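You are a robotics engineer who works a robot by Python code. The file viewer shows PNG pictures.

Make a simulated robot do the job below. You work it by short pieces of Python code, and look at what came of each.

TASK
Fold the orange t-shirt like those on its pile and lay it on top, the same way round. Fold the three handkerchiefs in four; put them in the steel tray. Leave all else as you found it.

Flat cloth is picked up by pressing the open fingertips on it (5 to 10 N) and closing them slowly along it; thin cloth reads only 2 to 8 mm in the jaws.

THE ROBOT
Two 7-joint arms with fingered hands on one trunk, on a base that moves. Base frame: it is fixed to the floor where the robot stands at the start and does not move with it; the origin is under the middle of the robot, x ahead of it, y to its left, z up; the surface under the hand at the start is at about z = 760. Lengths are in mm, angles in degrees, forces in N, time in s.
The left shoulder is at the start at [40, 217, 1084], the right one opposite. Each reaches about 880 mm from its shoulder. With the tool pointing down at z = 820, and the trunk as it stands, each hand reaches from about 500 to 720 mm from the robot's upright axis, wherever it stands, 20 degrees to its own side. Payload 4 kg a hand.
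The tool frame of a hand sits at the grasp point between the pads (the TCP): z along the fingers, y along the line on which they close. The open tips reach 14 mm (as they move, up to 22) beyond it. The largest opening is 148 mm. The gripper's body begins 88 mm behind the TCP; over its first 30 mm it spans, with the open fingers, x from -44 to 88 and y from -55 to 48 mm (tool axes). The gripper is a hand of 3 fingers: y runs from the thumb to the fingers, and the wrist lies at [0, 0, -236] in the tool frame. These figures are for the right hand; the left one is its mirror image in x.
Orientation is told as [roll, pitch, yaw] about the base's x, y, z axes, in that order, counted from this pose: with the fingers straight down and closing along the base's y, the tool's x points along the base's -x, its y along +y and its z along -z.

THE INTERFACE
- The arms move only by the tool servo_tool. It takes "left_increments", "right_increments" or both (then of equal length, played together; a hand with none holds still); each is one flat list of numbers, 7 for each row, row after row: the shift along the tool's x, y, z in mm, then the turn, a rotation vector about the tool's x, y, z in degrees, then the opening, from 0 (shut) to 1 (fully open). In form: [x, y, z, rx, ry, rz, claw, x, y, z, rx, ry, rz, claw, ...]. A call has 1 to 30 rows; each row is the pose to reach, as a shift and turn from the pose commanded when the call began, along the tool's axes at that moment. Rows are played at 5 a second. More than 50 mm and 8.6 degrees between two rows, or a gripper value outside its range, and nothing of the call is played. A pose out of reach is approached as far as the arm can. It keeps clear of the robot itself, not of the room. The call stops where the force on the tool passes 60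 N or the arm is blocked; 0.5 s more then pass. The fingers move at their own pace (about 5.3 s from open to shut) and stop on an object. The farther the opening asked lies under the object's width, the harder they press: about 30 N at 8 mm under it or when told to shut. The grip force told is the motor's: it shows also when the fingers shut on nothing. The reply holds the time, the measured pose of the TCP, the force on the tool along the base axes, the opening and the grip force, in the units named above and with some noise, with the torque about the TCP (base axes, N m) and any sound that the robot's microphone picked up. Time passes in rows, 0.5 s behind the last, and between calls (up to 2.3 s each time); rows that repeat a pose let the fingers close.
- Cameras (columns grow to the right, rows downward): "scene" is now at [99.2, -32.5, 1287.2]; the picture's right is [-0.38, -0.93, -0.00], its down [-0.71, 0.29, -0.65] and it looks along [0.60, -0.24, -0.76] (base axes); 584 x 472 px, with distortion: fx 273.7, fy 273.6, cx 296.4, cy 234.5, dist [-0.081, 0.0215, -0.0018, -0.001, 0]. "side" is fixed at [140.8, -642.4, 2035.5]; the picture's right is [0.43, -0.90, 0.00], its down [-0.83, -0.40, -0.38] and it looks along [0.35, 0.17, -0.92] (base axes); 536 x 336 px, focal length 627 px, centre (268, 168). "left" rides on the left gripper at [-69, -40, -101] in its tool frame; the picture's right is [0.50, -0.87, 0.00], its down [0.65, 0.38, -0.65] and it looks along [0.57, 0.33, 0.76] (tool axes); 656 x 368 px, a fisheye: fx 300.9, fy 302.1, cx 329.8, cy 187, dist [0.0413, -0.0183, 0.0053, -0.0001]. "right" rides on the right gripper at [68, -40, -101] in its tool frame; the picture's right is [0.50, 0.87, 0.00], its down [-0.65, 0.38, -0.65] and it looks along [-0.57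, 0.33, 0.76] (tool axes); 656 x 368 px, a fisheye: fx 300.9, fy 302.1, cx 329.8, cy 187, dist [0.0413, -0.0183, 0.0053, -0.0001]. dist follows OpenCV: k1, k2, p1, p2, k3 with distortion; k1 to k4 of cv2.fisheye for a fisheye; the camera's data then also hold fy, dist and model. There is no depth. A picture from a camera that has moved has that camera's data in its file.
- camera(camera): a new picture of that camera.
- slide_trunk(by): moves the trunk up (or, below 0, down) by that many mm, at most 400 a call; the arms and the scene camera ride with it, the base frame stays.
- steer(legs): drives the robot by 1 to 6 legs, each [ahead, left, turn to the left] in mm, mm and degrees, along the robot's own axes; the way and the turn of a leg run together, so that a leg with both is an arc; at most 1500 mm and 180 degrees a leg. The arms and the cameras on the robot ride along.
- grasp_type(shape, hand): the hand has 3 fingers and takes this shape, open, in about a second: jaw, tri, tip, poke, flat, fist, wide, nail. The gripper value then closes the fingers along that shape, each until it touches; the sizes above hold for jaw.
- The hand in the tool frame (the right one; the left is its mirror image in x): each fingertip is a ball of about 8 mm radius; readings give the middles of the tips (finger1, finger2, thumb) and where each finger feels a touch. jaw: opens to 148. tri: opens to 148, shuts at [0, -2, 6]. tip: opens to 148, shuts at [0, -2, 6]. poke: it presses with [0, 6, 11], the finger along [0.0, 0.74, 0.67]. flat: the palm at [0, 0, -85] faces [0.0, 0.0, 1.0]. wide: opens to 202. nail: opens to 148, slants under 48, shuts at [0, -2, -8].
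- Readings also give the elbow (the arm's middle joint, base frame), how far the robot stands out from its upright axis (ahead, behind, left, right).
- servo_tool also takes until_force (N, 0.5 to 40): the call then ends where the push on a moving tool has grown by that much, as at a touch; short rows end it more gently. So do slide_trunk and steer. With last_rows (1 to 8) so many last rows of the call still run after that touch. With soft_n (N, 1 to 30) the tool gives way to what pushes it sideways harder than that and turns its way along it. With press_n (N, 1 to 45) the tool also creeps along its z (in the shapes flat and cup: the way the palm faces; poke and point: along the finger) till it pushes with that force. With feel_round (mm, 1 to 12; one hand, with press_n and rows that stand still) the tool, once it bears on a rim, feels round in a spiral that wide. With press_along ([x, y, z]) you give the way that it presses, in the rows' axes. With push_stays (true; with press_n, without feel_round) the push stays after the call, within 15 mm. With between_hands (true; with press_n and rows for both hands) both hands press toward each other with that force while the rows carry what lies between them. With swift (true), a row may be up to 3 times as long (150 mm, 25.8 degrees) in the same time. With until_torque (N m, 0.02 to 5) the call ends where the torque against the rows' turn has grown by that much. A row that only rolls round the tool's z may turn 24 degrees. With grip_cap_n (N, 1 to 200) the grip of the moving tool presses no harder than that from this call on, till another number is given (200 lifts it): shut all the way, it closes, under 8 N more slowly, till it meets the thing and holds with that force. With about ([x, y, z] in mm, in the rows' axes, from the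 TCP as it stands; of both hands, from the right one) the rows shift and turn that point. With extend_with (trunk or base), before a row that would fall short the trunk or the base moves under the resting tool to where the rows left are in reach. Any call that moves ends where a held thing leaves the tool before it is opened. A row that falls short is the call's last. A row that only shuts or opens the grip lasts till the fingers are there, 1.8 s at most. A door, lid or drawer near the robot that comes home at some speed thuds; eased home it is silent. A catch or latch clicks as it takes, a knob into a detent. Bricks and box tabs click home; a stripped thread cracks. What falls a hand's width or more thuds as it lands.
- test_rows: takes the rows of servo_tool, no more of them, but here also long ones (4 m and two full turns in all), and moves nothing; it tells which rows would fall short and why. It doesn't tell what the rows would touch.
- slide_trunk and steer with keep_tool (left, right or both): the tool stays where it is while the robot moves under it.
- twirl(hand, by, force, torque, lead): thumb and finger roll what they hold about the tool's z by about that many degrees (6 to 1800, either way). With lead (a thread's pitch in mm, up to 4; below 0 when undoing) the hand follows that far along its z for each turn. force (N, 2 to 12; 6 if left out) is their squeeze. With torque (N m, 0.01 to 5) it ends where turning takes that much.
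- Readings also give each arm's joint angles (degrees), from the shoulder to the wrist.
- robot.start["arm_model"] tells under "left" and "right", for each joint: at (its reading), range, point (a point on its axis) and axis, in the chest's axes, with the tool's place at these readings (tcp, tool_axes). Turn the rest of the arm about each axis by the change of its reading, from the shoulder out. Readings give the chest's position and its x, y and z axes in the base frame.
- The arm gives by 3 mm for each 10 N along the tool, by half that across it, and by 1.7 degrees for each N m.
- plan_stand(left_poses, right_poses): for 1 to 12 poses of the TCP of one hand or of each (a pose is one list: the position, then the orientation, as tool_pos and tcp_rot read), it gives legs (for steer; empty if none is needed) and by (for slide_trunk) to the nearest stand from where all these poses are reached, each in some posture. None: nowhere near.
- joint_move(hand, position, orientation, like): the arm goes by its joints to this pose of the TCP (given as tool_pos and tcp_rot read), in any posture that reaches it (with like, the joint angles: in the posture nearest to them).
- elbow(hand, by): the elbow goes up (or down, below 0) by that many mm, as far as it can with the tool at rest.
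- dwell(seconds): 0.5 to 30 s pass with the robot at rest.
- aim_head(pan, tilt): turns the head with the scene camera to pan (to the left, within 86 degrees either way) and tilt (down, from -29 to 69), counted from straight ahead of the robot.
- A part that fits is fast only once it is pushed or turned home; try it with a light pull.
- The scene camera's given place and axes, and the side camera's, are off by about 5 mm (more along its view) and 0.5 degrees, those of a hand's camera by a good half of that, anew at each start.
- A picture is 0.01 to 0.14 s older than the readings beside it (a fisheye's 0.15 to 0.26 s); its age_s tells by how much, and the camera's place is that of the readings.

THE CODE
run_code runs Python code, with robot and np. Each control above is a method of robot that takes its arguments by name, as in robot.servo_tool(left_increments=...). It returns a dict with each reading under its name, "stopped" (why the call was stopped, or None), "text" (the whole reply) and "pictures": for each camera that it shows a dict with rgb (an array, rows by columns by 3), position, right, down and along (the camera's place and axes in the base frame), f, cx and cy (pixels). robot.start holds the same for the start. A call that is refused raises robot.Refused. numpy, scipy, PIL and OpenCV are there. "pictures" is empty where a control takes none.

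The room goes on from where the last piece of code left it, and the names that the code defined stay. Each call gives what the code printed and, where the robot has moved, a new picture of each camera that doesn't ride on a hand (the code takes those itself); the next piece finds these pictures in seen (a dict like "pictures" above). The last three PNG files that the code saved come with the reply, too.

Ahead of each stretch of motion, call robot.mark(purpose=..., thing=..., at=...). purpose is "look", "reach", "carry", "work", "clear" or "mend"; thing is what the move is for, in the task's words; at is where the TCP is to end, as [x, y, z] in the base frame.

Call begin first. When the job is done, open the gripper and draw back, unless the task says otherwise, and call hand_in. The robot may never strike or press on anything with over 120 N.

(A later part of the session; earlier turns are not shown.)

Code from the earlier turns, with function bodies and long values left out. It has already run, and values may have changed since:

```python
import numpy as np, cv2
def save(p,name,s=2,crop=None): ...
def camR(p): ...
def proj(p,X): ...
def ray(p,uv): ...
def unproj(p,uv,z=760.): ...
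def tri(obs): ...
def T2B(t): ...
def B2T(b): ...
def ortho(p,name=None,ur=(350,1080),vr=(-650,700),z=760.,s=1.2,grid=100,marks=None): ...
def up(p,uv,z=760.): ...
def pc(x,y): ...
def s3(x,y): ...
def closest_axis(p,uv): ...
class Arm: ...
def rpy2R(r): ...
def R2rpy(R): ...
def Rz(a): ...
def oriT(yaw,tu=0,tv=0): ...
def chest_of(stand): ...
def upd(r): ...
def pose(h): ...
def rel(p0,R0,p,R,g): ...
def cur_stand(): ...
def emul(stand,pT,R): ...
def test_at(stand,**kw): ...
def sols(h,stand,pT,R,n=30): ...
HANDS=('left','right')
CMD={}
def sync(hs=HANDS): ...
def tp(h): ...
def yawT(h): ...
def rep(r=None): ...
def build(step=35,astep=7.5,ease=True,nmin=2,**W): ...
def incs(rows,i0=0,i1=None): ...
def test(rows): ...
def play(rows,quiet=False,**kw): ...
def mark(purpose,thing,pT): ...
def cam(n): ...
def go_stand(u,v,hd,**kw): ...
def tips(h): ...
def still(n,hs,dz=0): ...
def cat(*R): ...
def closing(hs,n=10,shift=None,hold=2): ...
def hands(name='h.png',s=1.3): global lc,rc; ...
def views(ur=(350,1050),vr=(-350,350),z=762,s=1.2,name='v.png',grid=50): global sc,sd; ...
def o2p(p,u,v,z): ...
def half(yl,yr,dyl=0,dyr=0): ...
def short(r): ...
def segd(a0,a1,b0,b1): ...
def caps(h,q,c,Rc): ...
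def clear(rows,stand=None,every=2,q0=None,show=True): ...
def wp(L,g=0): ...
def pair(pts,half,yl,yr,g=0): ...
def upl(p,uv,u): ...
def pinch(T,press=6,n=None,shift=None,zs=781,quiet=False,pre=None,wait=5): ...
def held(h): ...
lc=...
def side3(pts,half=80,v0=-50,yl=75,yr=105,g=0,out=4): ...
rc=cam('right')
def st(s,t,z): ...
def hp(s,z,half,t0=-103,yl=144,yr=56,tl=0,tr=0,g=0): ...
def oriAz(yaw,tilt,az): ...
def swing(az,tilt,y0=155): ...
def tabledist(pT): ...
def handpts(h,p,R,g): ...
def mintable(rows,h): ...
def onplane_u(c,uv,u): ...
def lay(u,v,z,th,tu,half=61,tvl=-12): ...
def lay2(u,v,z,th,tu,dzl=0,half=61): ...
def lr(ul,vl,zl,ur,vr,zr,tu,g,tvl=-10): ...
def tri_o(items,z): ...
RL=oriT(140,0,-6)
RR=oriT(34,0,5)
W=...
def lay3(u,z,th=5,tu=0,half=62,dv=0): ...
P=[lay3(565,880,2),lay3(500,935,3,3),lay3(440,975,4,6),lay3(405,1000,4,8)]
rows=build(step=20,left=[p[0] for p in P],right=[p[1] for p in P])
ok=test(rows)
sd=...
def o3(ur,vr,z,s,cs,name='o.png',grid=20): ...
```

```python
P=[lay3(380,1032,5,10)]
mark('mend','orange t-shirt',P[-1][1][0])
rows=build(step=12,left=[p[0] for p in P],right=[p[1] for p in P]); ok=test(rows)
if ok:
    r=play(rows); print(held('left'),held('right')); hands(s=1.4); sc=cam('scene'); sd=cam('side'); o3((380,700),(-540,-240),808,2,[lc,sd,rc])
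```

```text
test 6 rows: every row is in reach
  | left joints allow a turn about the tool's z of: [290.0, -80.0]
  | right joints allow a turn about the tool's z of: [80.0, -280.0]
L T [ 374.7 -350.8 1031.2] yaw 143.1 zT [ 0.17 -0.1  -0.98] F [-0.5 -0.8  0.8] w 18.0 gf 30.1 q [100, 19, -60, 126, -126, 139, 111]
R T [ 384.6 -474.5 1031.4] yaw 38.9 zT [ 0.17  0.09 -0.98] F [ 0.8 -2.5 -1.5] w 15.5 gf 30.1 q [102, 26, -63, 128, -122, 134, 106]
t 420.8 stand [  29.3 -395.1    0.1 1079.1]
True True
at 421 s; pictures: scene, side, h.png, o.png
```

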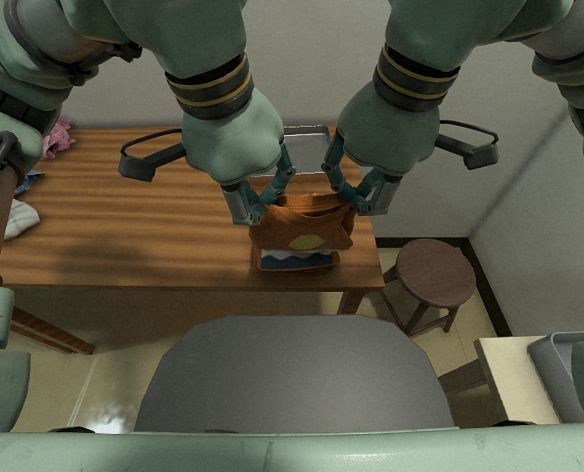

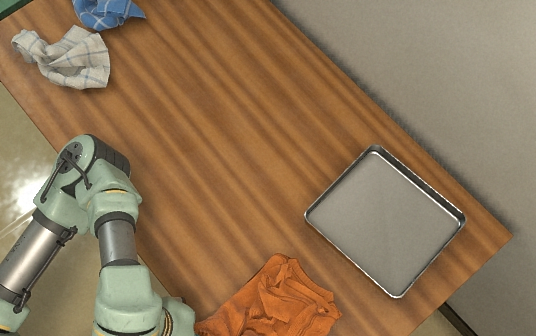

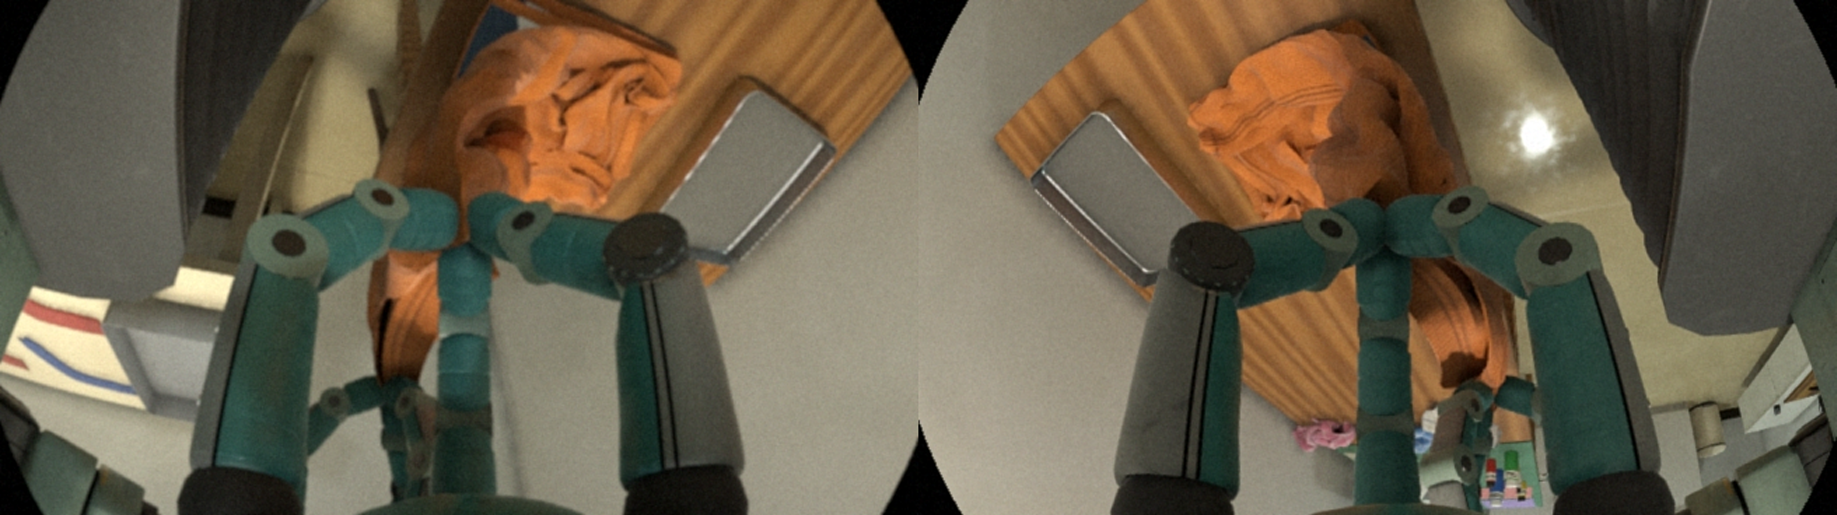

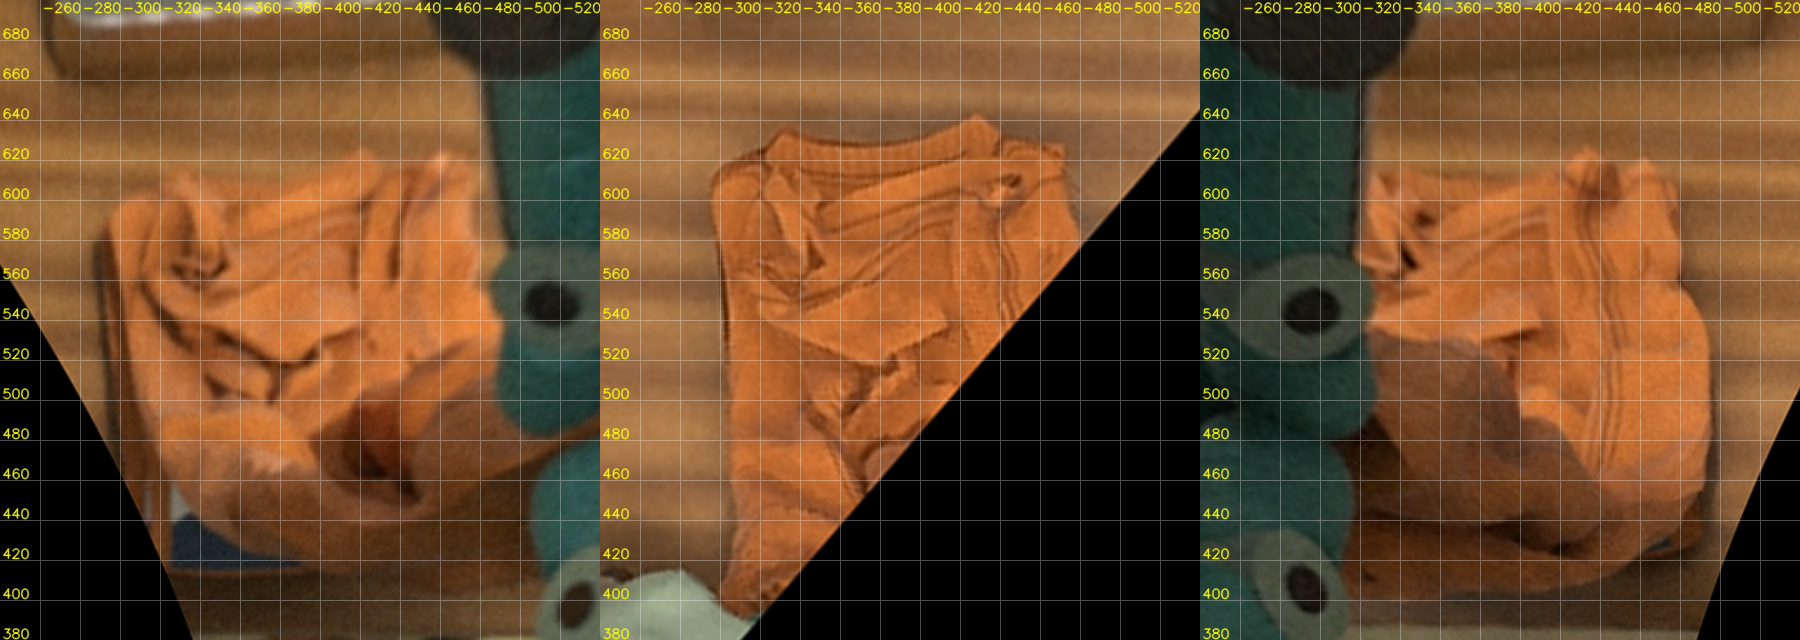

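```python
P=[lay3(398,990,5,8),lay3(440,955,5,3),lay3(505,900,5,-3),lay3(560,855,5,-9),lay3(592,832,5,-13)]
mark('work','orange t-shirt',P[-1][1][0])
rows=build(step=22,left=[p[0] for p in P],right=[p[1] for p in P]); clear(rows); ok=test(rows)
if ok:
    r=play(rows); print(held('left'),held('right')); hands(s=1.4); sc=cam('scene'); sd=cam('side'); o3((380,700),(-540,-240),815,2.6,[sc,sd])
```

```text
clearance (25, 15, 'palm', 'palm') ik err 0.4 {'left': [84, 14, -82, 61, -126, 121, 60], 'right': [86, 11, -86, 56, -122, 119, 56]}
test 16 rows: every row is in reach
  | left joints allow a turn about the tool's z of: [230.0, -130.0]
  | right joints allow a turn about the tool's z of: [130.0, -230.0]
L T [ 586.4 -327.4  832. ] yaw 143.9 zT [-0.22 -0.1  -0.97] F [-1.2  0.6  0. ] w 18.0 gf 29.9 q [85, 15, -83, 64, -124, 120, 62]
R T [ 597.8 -452.1  831.8] yaw 38.1 zT [-0.22  0.09 -0.97] F [-0.2 -0.4 -0.6] w 15.5 gf 29.9 q [87, 12, -86, 58, -122, 118, 59]
t 425.2 stand [  29.3 -395.1    0.1 1079.1]
True True
at 426 s; pictures: scene, side, h.png, o.png
```

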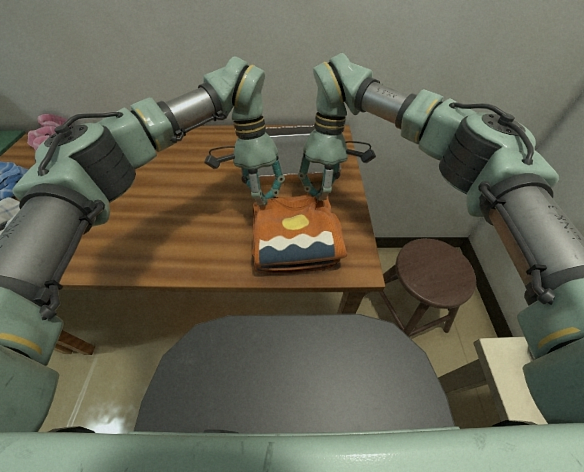

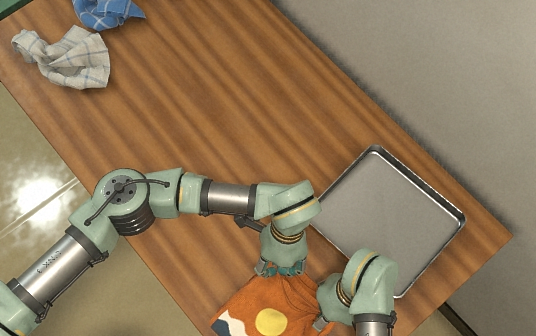

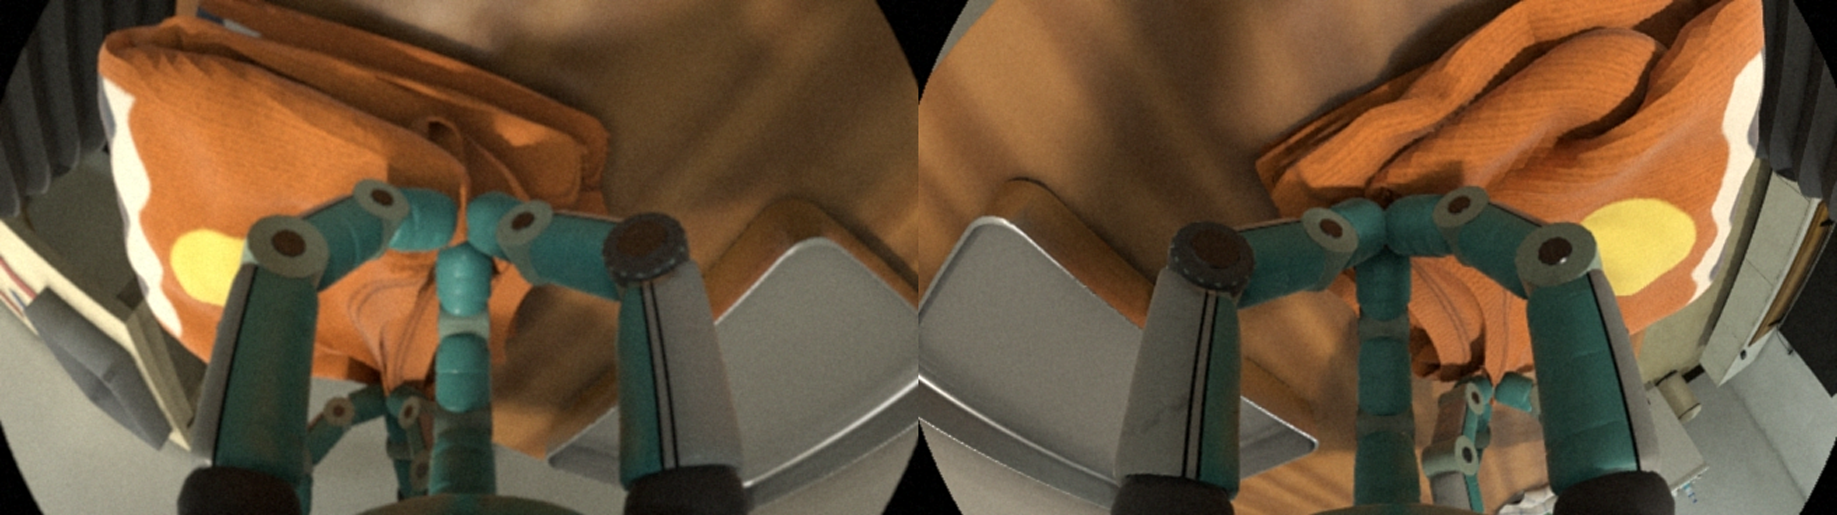

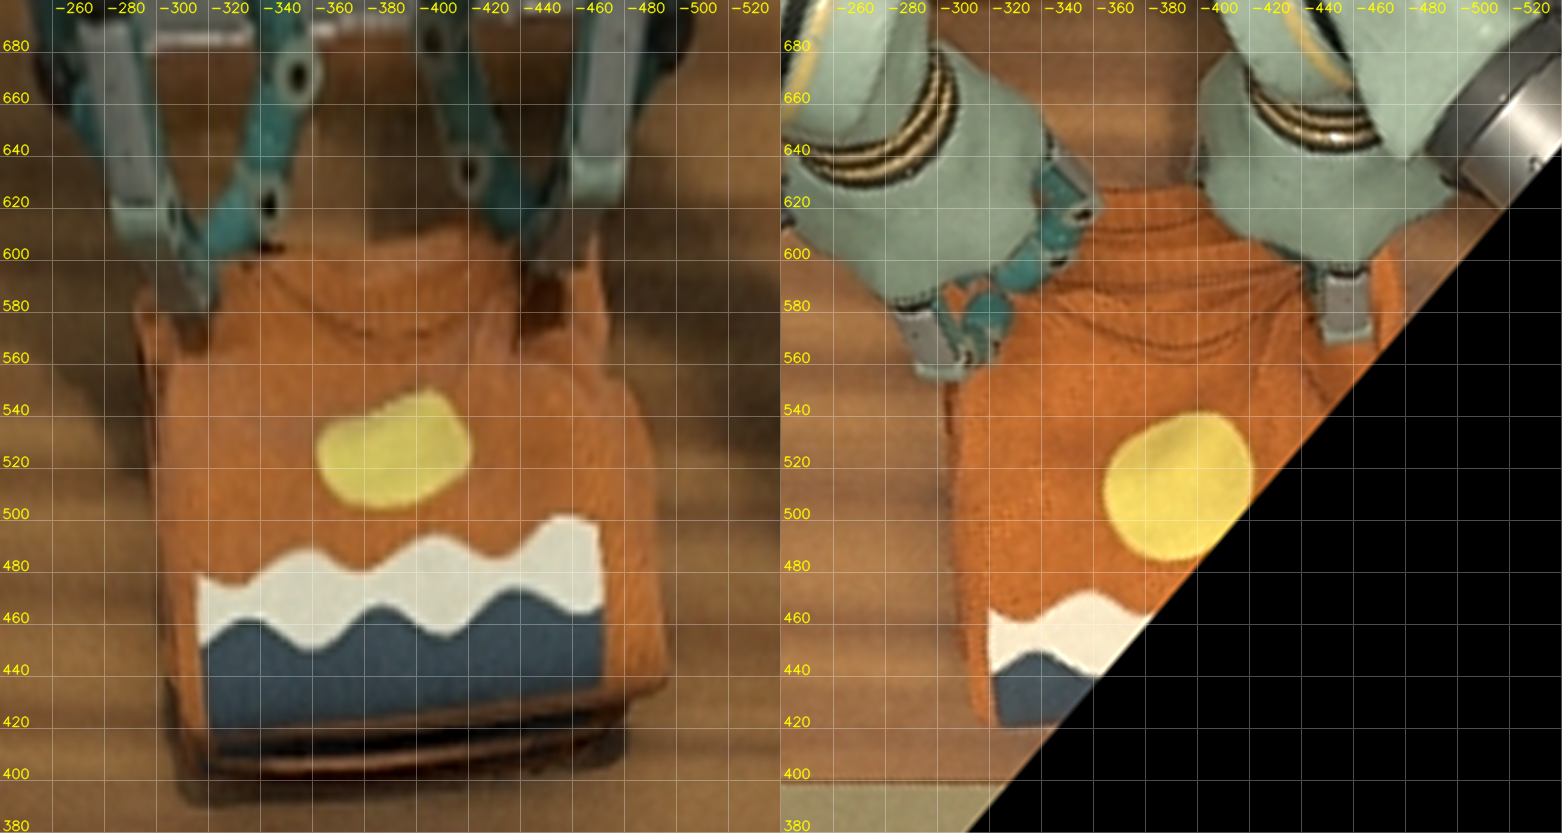

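```python
mark('clear','orange t-shirt',(650,-470,880))
def lr(ul,vl,zl,ur,vr,zr,tu,g): return ([ul,vl,zl],oriT(143,tu,-6),g),([ur,vr,zr],oriT(39,tu,5),g)
P=[lr(591,-323,819,603,-456,819,-14,0),lr(593,-321,818,605,-458,818,-14,0.10),lr(606,-315,822,617,-461,822,-11,0.17),lr(630,-303,842,640,-466,842,-4,0.18),lr(640,-280,885,650,-470,885,0,0.18)]
rows=build(step=13,left=[p[0] for p in P],right=[p[1] for p in P]); clear(rows); ok=test(rows)
if ok:
    r=play(rows); hands(s=1.4); sc=cam('scene'); sd=cam('side'); o3((380,700),(-540,-240),815,2.6,[sc,sd])
```

```text
clearance (28, 0, 'palm', 'palm') ik err 0.5 {'left': [90, 19, -81, 65, -128, 115, 60], 'right': [92, 13, -85, 58, -125, 113, 59]}
test 14 rows: every row is in reach
  | left joints allow a turn about the tool's z of: [240.0, -130.0]
  | right joints allow a turn about the tool's z of: [130.0, -230.0]
L T [ 639.8 -279.9  884.9] yaw 142.8 zT [-0.   -0.1  -0.99] F [ 0.   0.9 -0.9] w 26.4 gf 0.1 q [90, 20, -80, 66, -130, 117, 60]
R T [ 650.2 -470.1  884.8] yaw 39.0 zT [-0.    0.09 -1.  ] F [-0.1 -1.1 -1. ] w 27.5 gf 0.1 q [92, 14, -83, 60, -127, 114, 60]
t 429.4 stand [  29.3 -395.1    0.1 1077.3]
at 429 s; pictures: scene, side, h.png, o.png
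```

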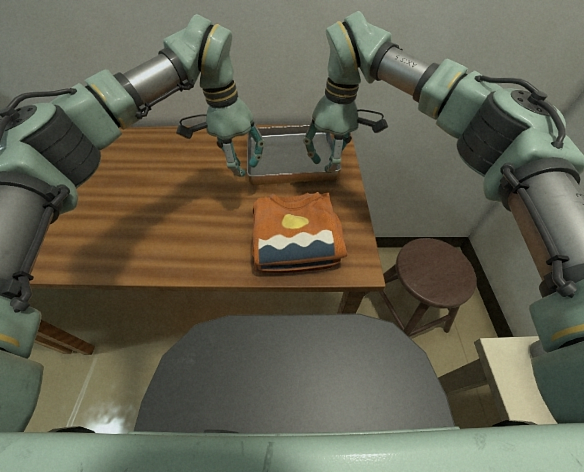

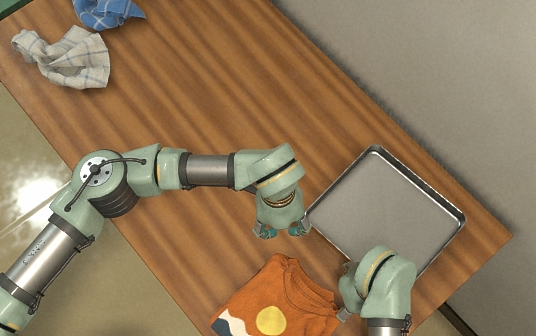

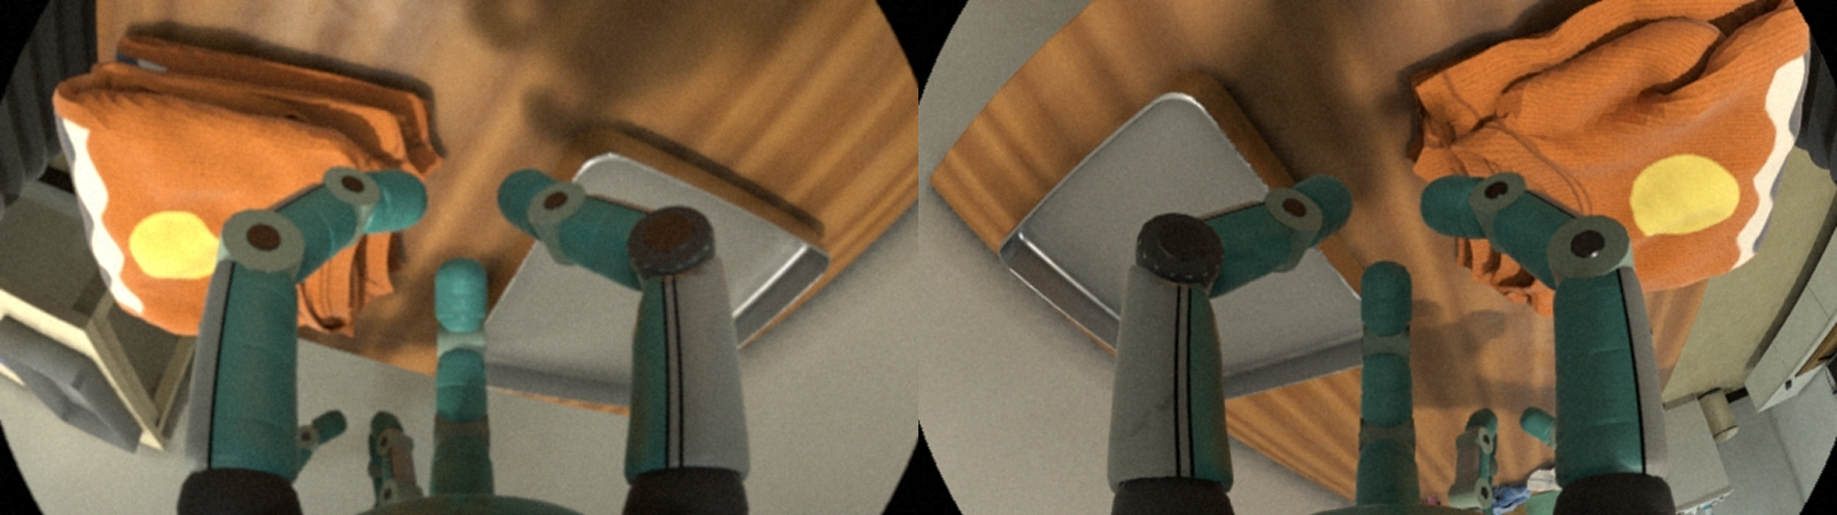

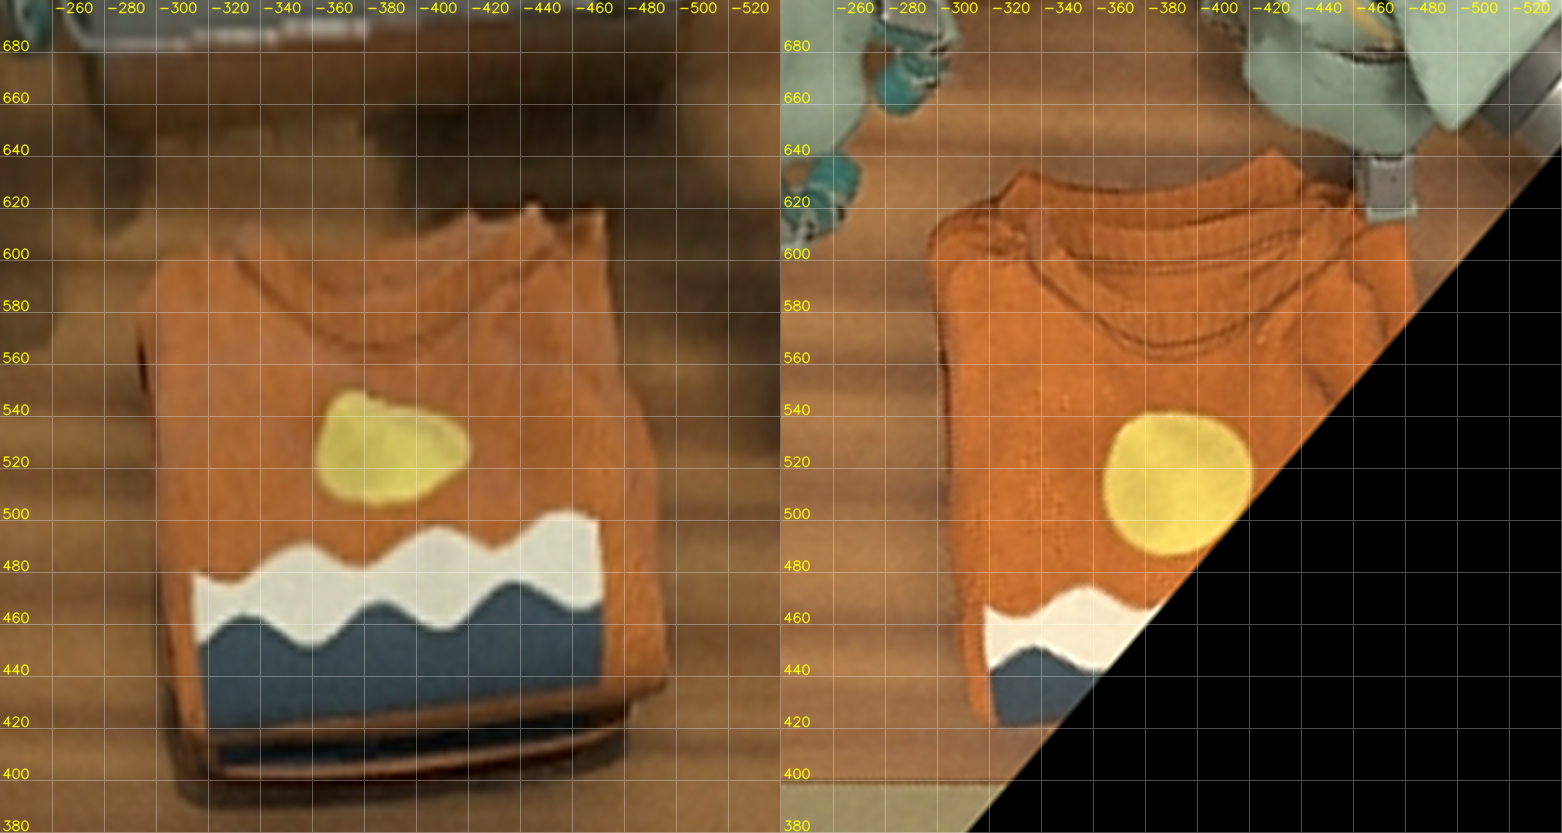

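```python
print('sun bottom',tri_o([(sc,(506,-385)),(sd,(487,-389))],815),'wave',tri_o([(sc,(490,-356)),(sd,(475,-357))],815))
mark('work','orange t-shirt',(485,-395,812))
W=dict(left=[([620,-215,900],oriT(135,0,-3),0.2),([600,-170,905],oriT(125,0,0),0.2),([595,-160,905],oriT(122,0,0),0.2)],right=[([540,-425,885],oriT(48,0,2),0.22),([488,-396,860],oriT(56),0.24),([485,-395,822],oriT(58),0.24)])
rows=build(step=28,**W); clear(rows); ok=test(rows)
if ok:
    r=play(rows,quiet=True)
    r=play({'right':[(T2B([485,-395,z]),CMD['right'][1],0.24) for z in (817,813,810,807,804,801)]},until_force=8)
    z=tp('right')[2]
    mark('clear','orange t-shirt',(490,-390,900))
    r=play(build(step=25,right=[([490,-392,900],oriT(62),0.2)]))
    hands(s=1.4); sc=cam('scene'); sd=cam('side'); save(sc,'s.png',7,(235,170,365,285))
```

```text
sun bottom (array([ 485., -389.,  840.]), [3.2, 3.2]) wave (array([ 474., -359.,  836.]), [1.1, 1.1])
clearance (91, 0, 'palm', 'palm') ik err 0.2 {'left': [95, 36, -87, 82, -127, 119, 37], 'right': [84, 14, -86, 99, -133, 115, 79]}
test 10 rows: every row is in reach
STOPPED: stopped in row 6 (right hand): the force on the tool changed by as much as was asked; the commanded pose now lies on the row's line, as far along as the tool got
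  | right joints allow a turn about the tool's z of: [110.0, -260.0]
  | stopped in row 6 (right hand): the force on the tool changed by as much as was asked; the commanded pose now lies on the row's line, as far along as the tool got
L T [ 595.  -160.3  904.2] yaw 122.1 zT [-0. -0. -1.] F [-0.1  0.1 -0.1] w 28.6 gf 0.0 q [96, 37, -87, 83, -127, 119, 38]
R T [ 485.3 -394.3  813.3] yaw 57.9 zT [ 0.  0. -1.] F [ 0.3 -1.5  5.5] w 36.2 gf 0.1 q [84, 14, -87, 100, -133, 113, 80]
t 434.3 stand [  29.3 -395.1    0.1 1077.3]
  | right joints allow a turn about the tool's z of: [120.0, -250.0]
L T [ 595.1 -160.2  904.4] yaw 122.1 zT [ 0. -0. -1.] F [-0.1  0.2  0.2] w 28.6 gf 0.0 q [96, 37, -87, 83, -127, 119, 38]
R T [ 489.1 -392.4  898. ] yaw 62.2 zT [-0. -0. -1.] F [ 0.5 -1.  -1.1] w 30.2 gf 0.0 q [94, 13, -84, 98, -125, 118, 73]
t 436.3 stand [  29.3 -395.1    0.1 1077.3]
at 436 s; pictures: scene, side, h.png, s.png
```

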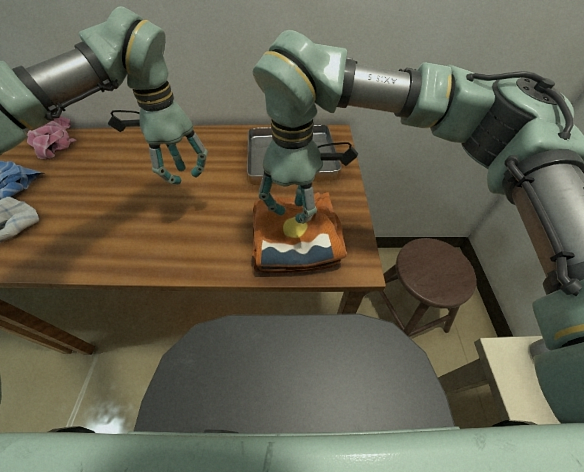

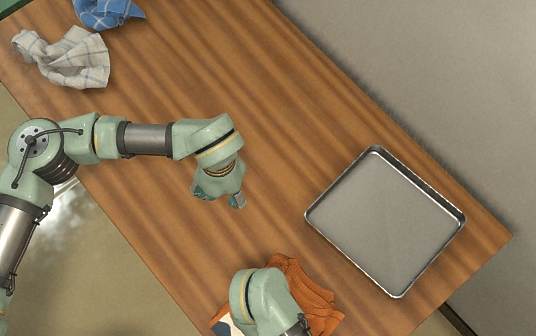

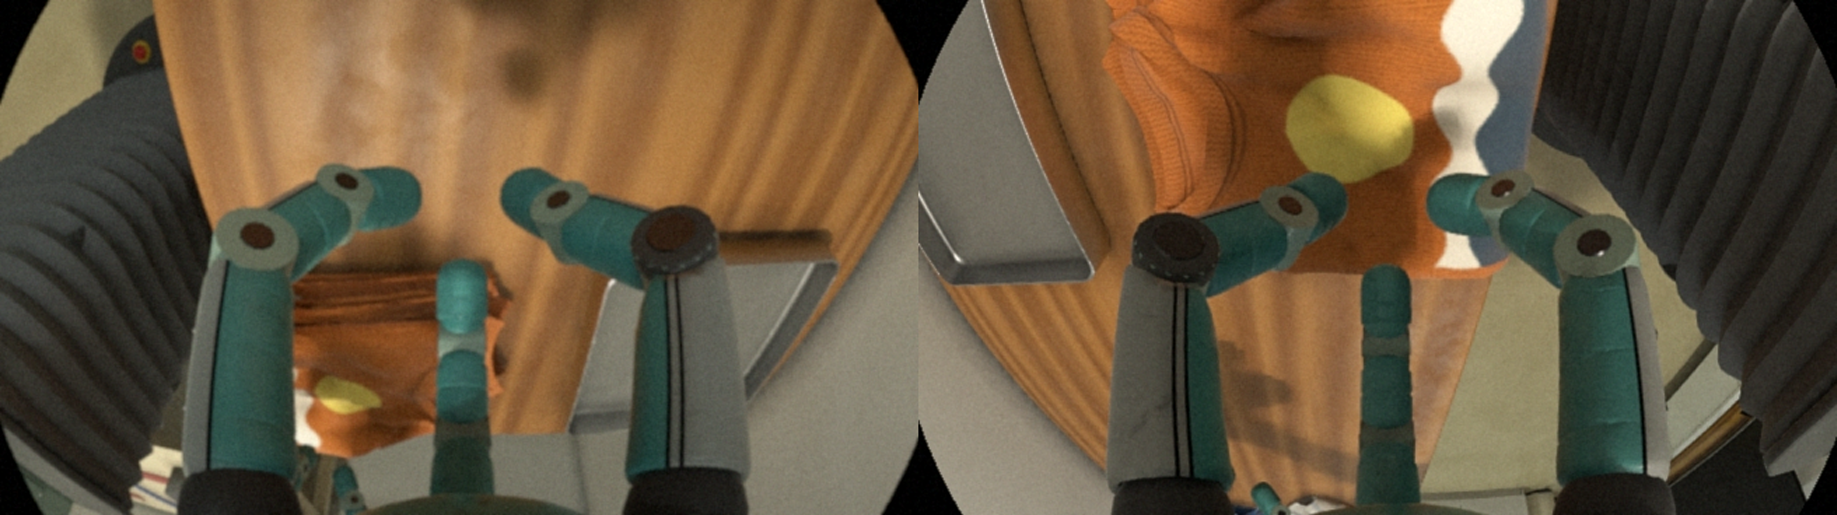

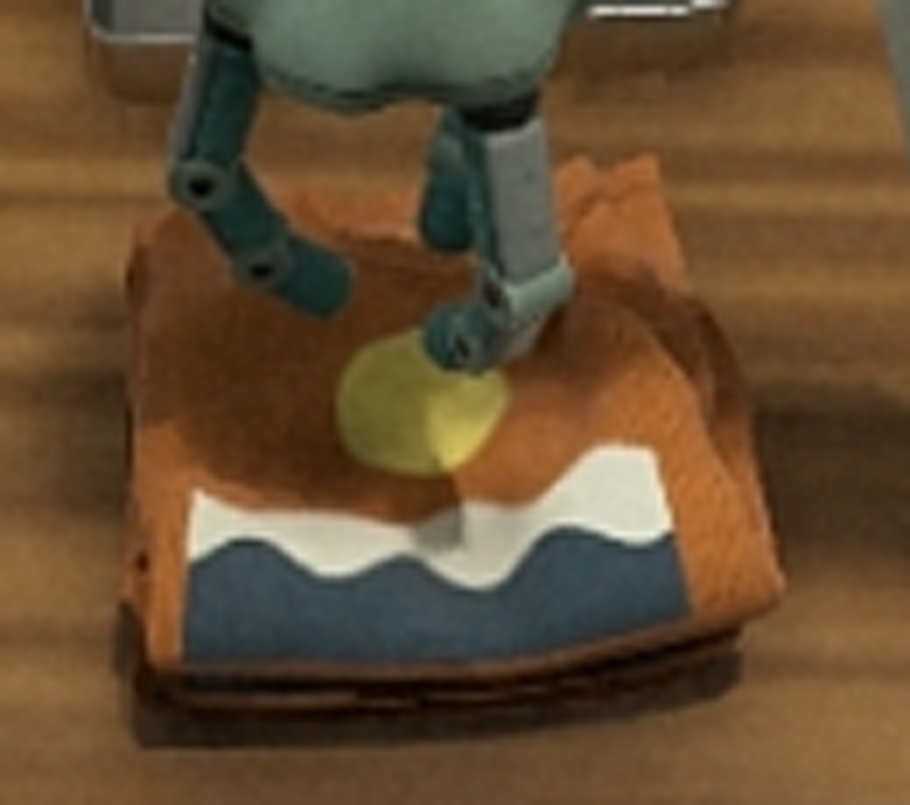

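```python
o3((380,700),(-540,-240),815,2,[lc,sc,rc])
S=lambda x,y:(x/7+235,y/7+170)
print('sun bottom',[B2T(a) if i==0 else a for i,a in enumerate(tri([(sc,S(425,474)),(rc,((1413-918)/1.4,133/1.4))]))])
print('white L corner',[B2T(a) if i==0 else a for i,a in enumerate(tri([(sc,S(192,490)),(rc,((1436-918)/1.4,268/1.4))]))])
```

```text
sun bottom [array([ 474.97473527, -393.21344473,  821.28838343]), [1.1, 1.1]]
white L corner [array([ 458.0627057 , -325.94221055,  836.2107414 ]), [0.7, 0.7]]
at 436 s; pictures: o.png
```

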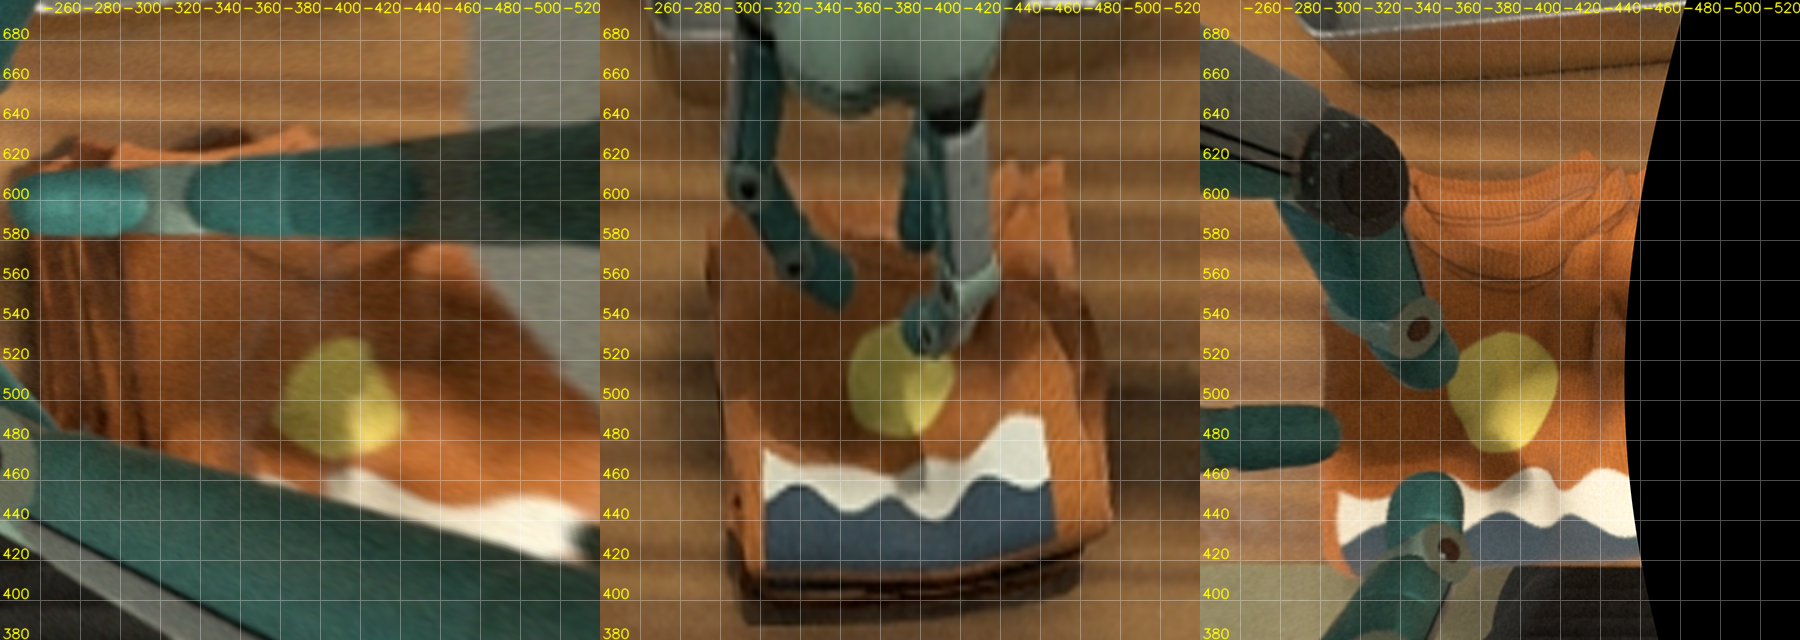

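```python
mark('work','orange t-shirt',(474,-456,813))
RL=oriT(125,0,-4); RR=oriT(65,0,4)
W=dict(left=[([520,-255,892],oriT(124,0,-2),0.24),([462,-331,858],RL,0.26),([460,-335,822],RL,0.26)],right=[([480,-432,888],oriT(64,0,2),0.24),([474,-459,858],RR,0.26),([474,-458,822],RR,0.26)])
rows=build(step=28,**W); clear(rows); ok=test(rows)
if ok:
    r=play(rows,quiet=True)
    r=play({'left':[(T2B([460,-335,z]),RL,0.26) for z in (817,813,810,807,804)],'right':[(T2B([474,-458,z]),RR,0.26) for z in (817,813,810,807,804)]},until_force=8)
    mark('clear','orange t-shirt',(480,-560,930))
    r=play(build(step=30,left=[([460,-328,870],RL,0.24),([480,-240,930],oriT(115),0.2)],right=[([474,-465,870],RR,0.24),([480,-540,930],oriT(70),0.2)]))
    hands(s=1.4); sc=cam('scene'); sd=cam('side'); o3((380,700),(-540,-240),815,2.6,[sc,sd])
```

```text
clearance (21, 11, 'wrist', 'wrist') ik err 0.4 {'left': [80, 25, -80, 112, -135, 116, 82], 'right': [83, 27, -85, 109, -130, 109, 72]}
test 12 rows: every row is in reach
  | left joints allow a turn about the tool's z of: [270.0, -110.0]
  | right joints allow a turn about the tool's z of: [120.0, -260.0]
L T [ 460.6 -335.6  804.8] yaw 125.2 zT [ 0.   -0.07 -1.  ] F [-1.3 -0.1  4. ] w 38.5 gf 0.1 q [78, 26, -82, 112, -136, 114, 83]
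R T [ 473.3 -459.   804.1] yaw 65.1 zT [ 0.    0.07 -1.  ] F [-0.1 -1.   4.3] w 36.5 gf 0.0 q [82, 26, -86, 110, -131, 108, 74]
t 442.0 stand [  29.3 -395.1    0.1 1077.3]
  | left joints allow a turn about the tool's z of: [230.0, -140.0]
  | right joints allow a turn about the tool's z of: [150.0, -230.0]
L T [ 480.4 -239.7  929.1] yaw 114.9 zT [-0. -0. -1.] F [-0.8  0.1  0.2] w 28.8 gf 0.0 q [96, 37, -81, 110, -124, 124, 56]
R T [ 480.4 -540.1  927.3] yaw 69.9 zT [-0.    0.01 -1.  ] F [ 1.1 -1.  -0.4] w 31.2 gf 0.1 q [98, 36, -84, 110, -121, 120, 55]
t 444.4 stand [  29.3 -395.1    0.1 1077.2]
at 444 s; pictures: scene, side, h.png, o.png
```

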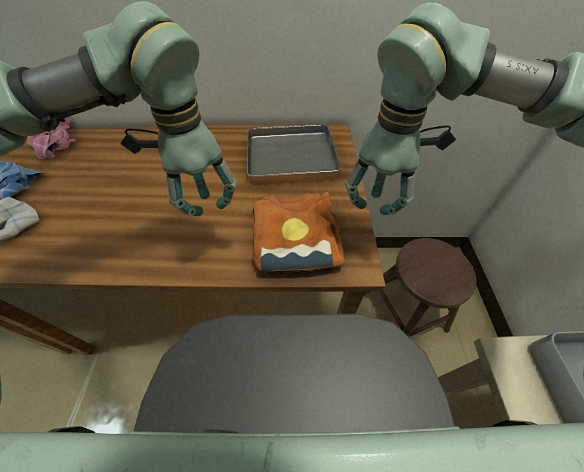

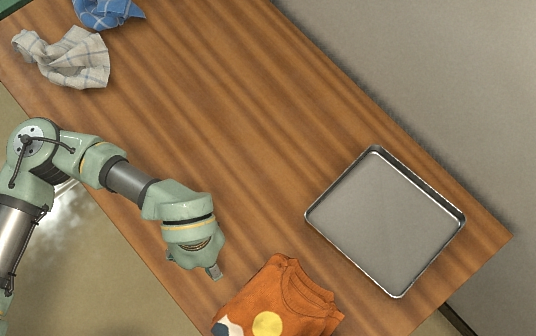

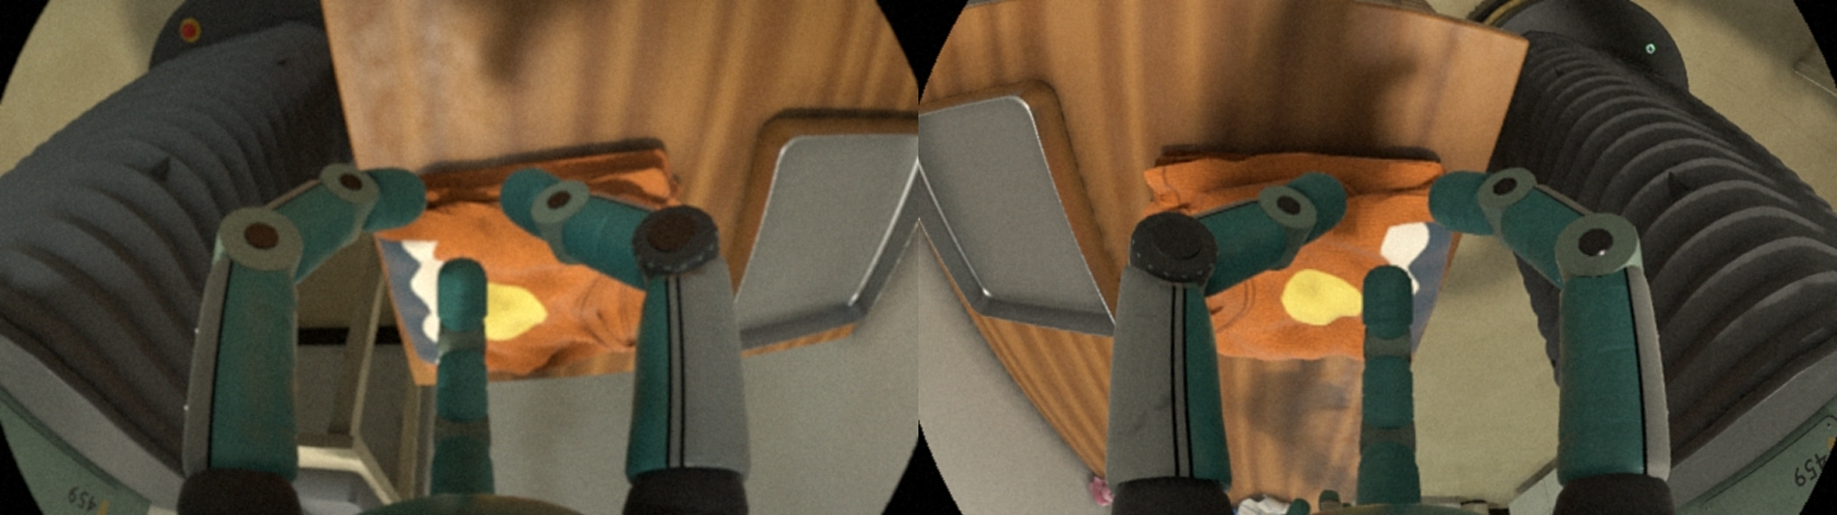

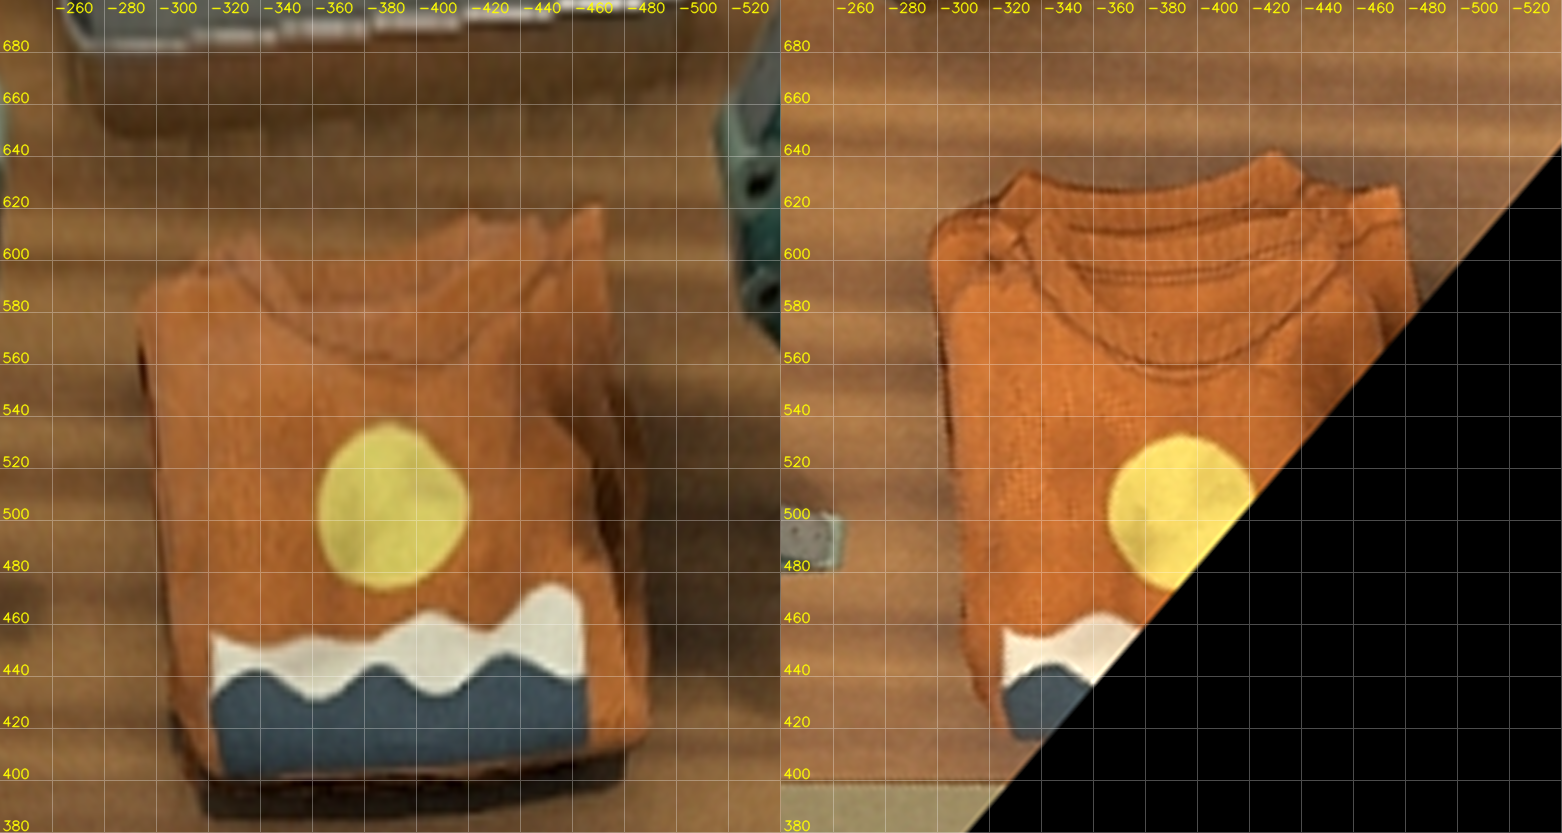

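```python
def avg(n,k=4):
    c=cam(n); im=c['rgb'].astype(float)
    for i in range(k-1): im+=cam(n)['rgb']
    c=dict(c); c['rgb']=(im/k).round().astype(np.uint8); return c
sd=avg('side'); sc=avg('scene')
save(sd,'s.png',7,(0,0,190,110))
o3((380,1050),(100,650),775,1.6,[sd,sc],grid=50)
o3((660,1020),(-580,-200),785,2.2,[sd,sc],'t.png',grid=20)
```

```text
at 444 s; pictures: s.png, o.png, t.png
```

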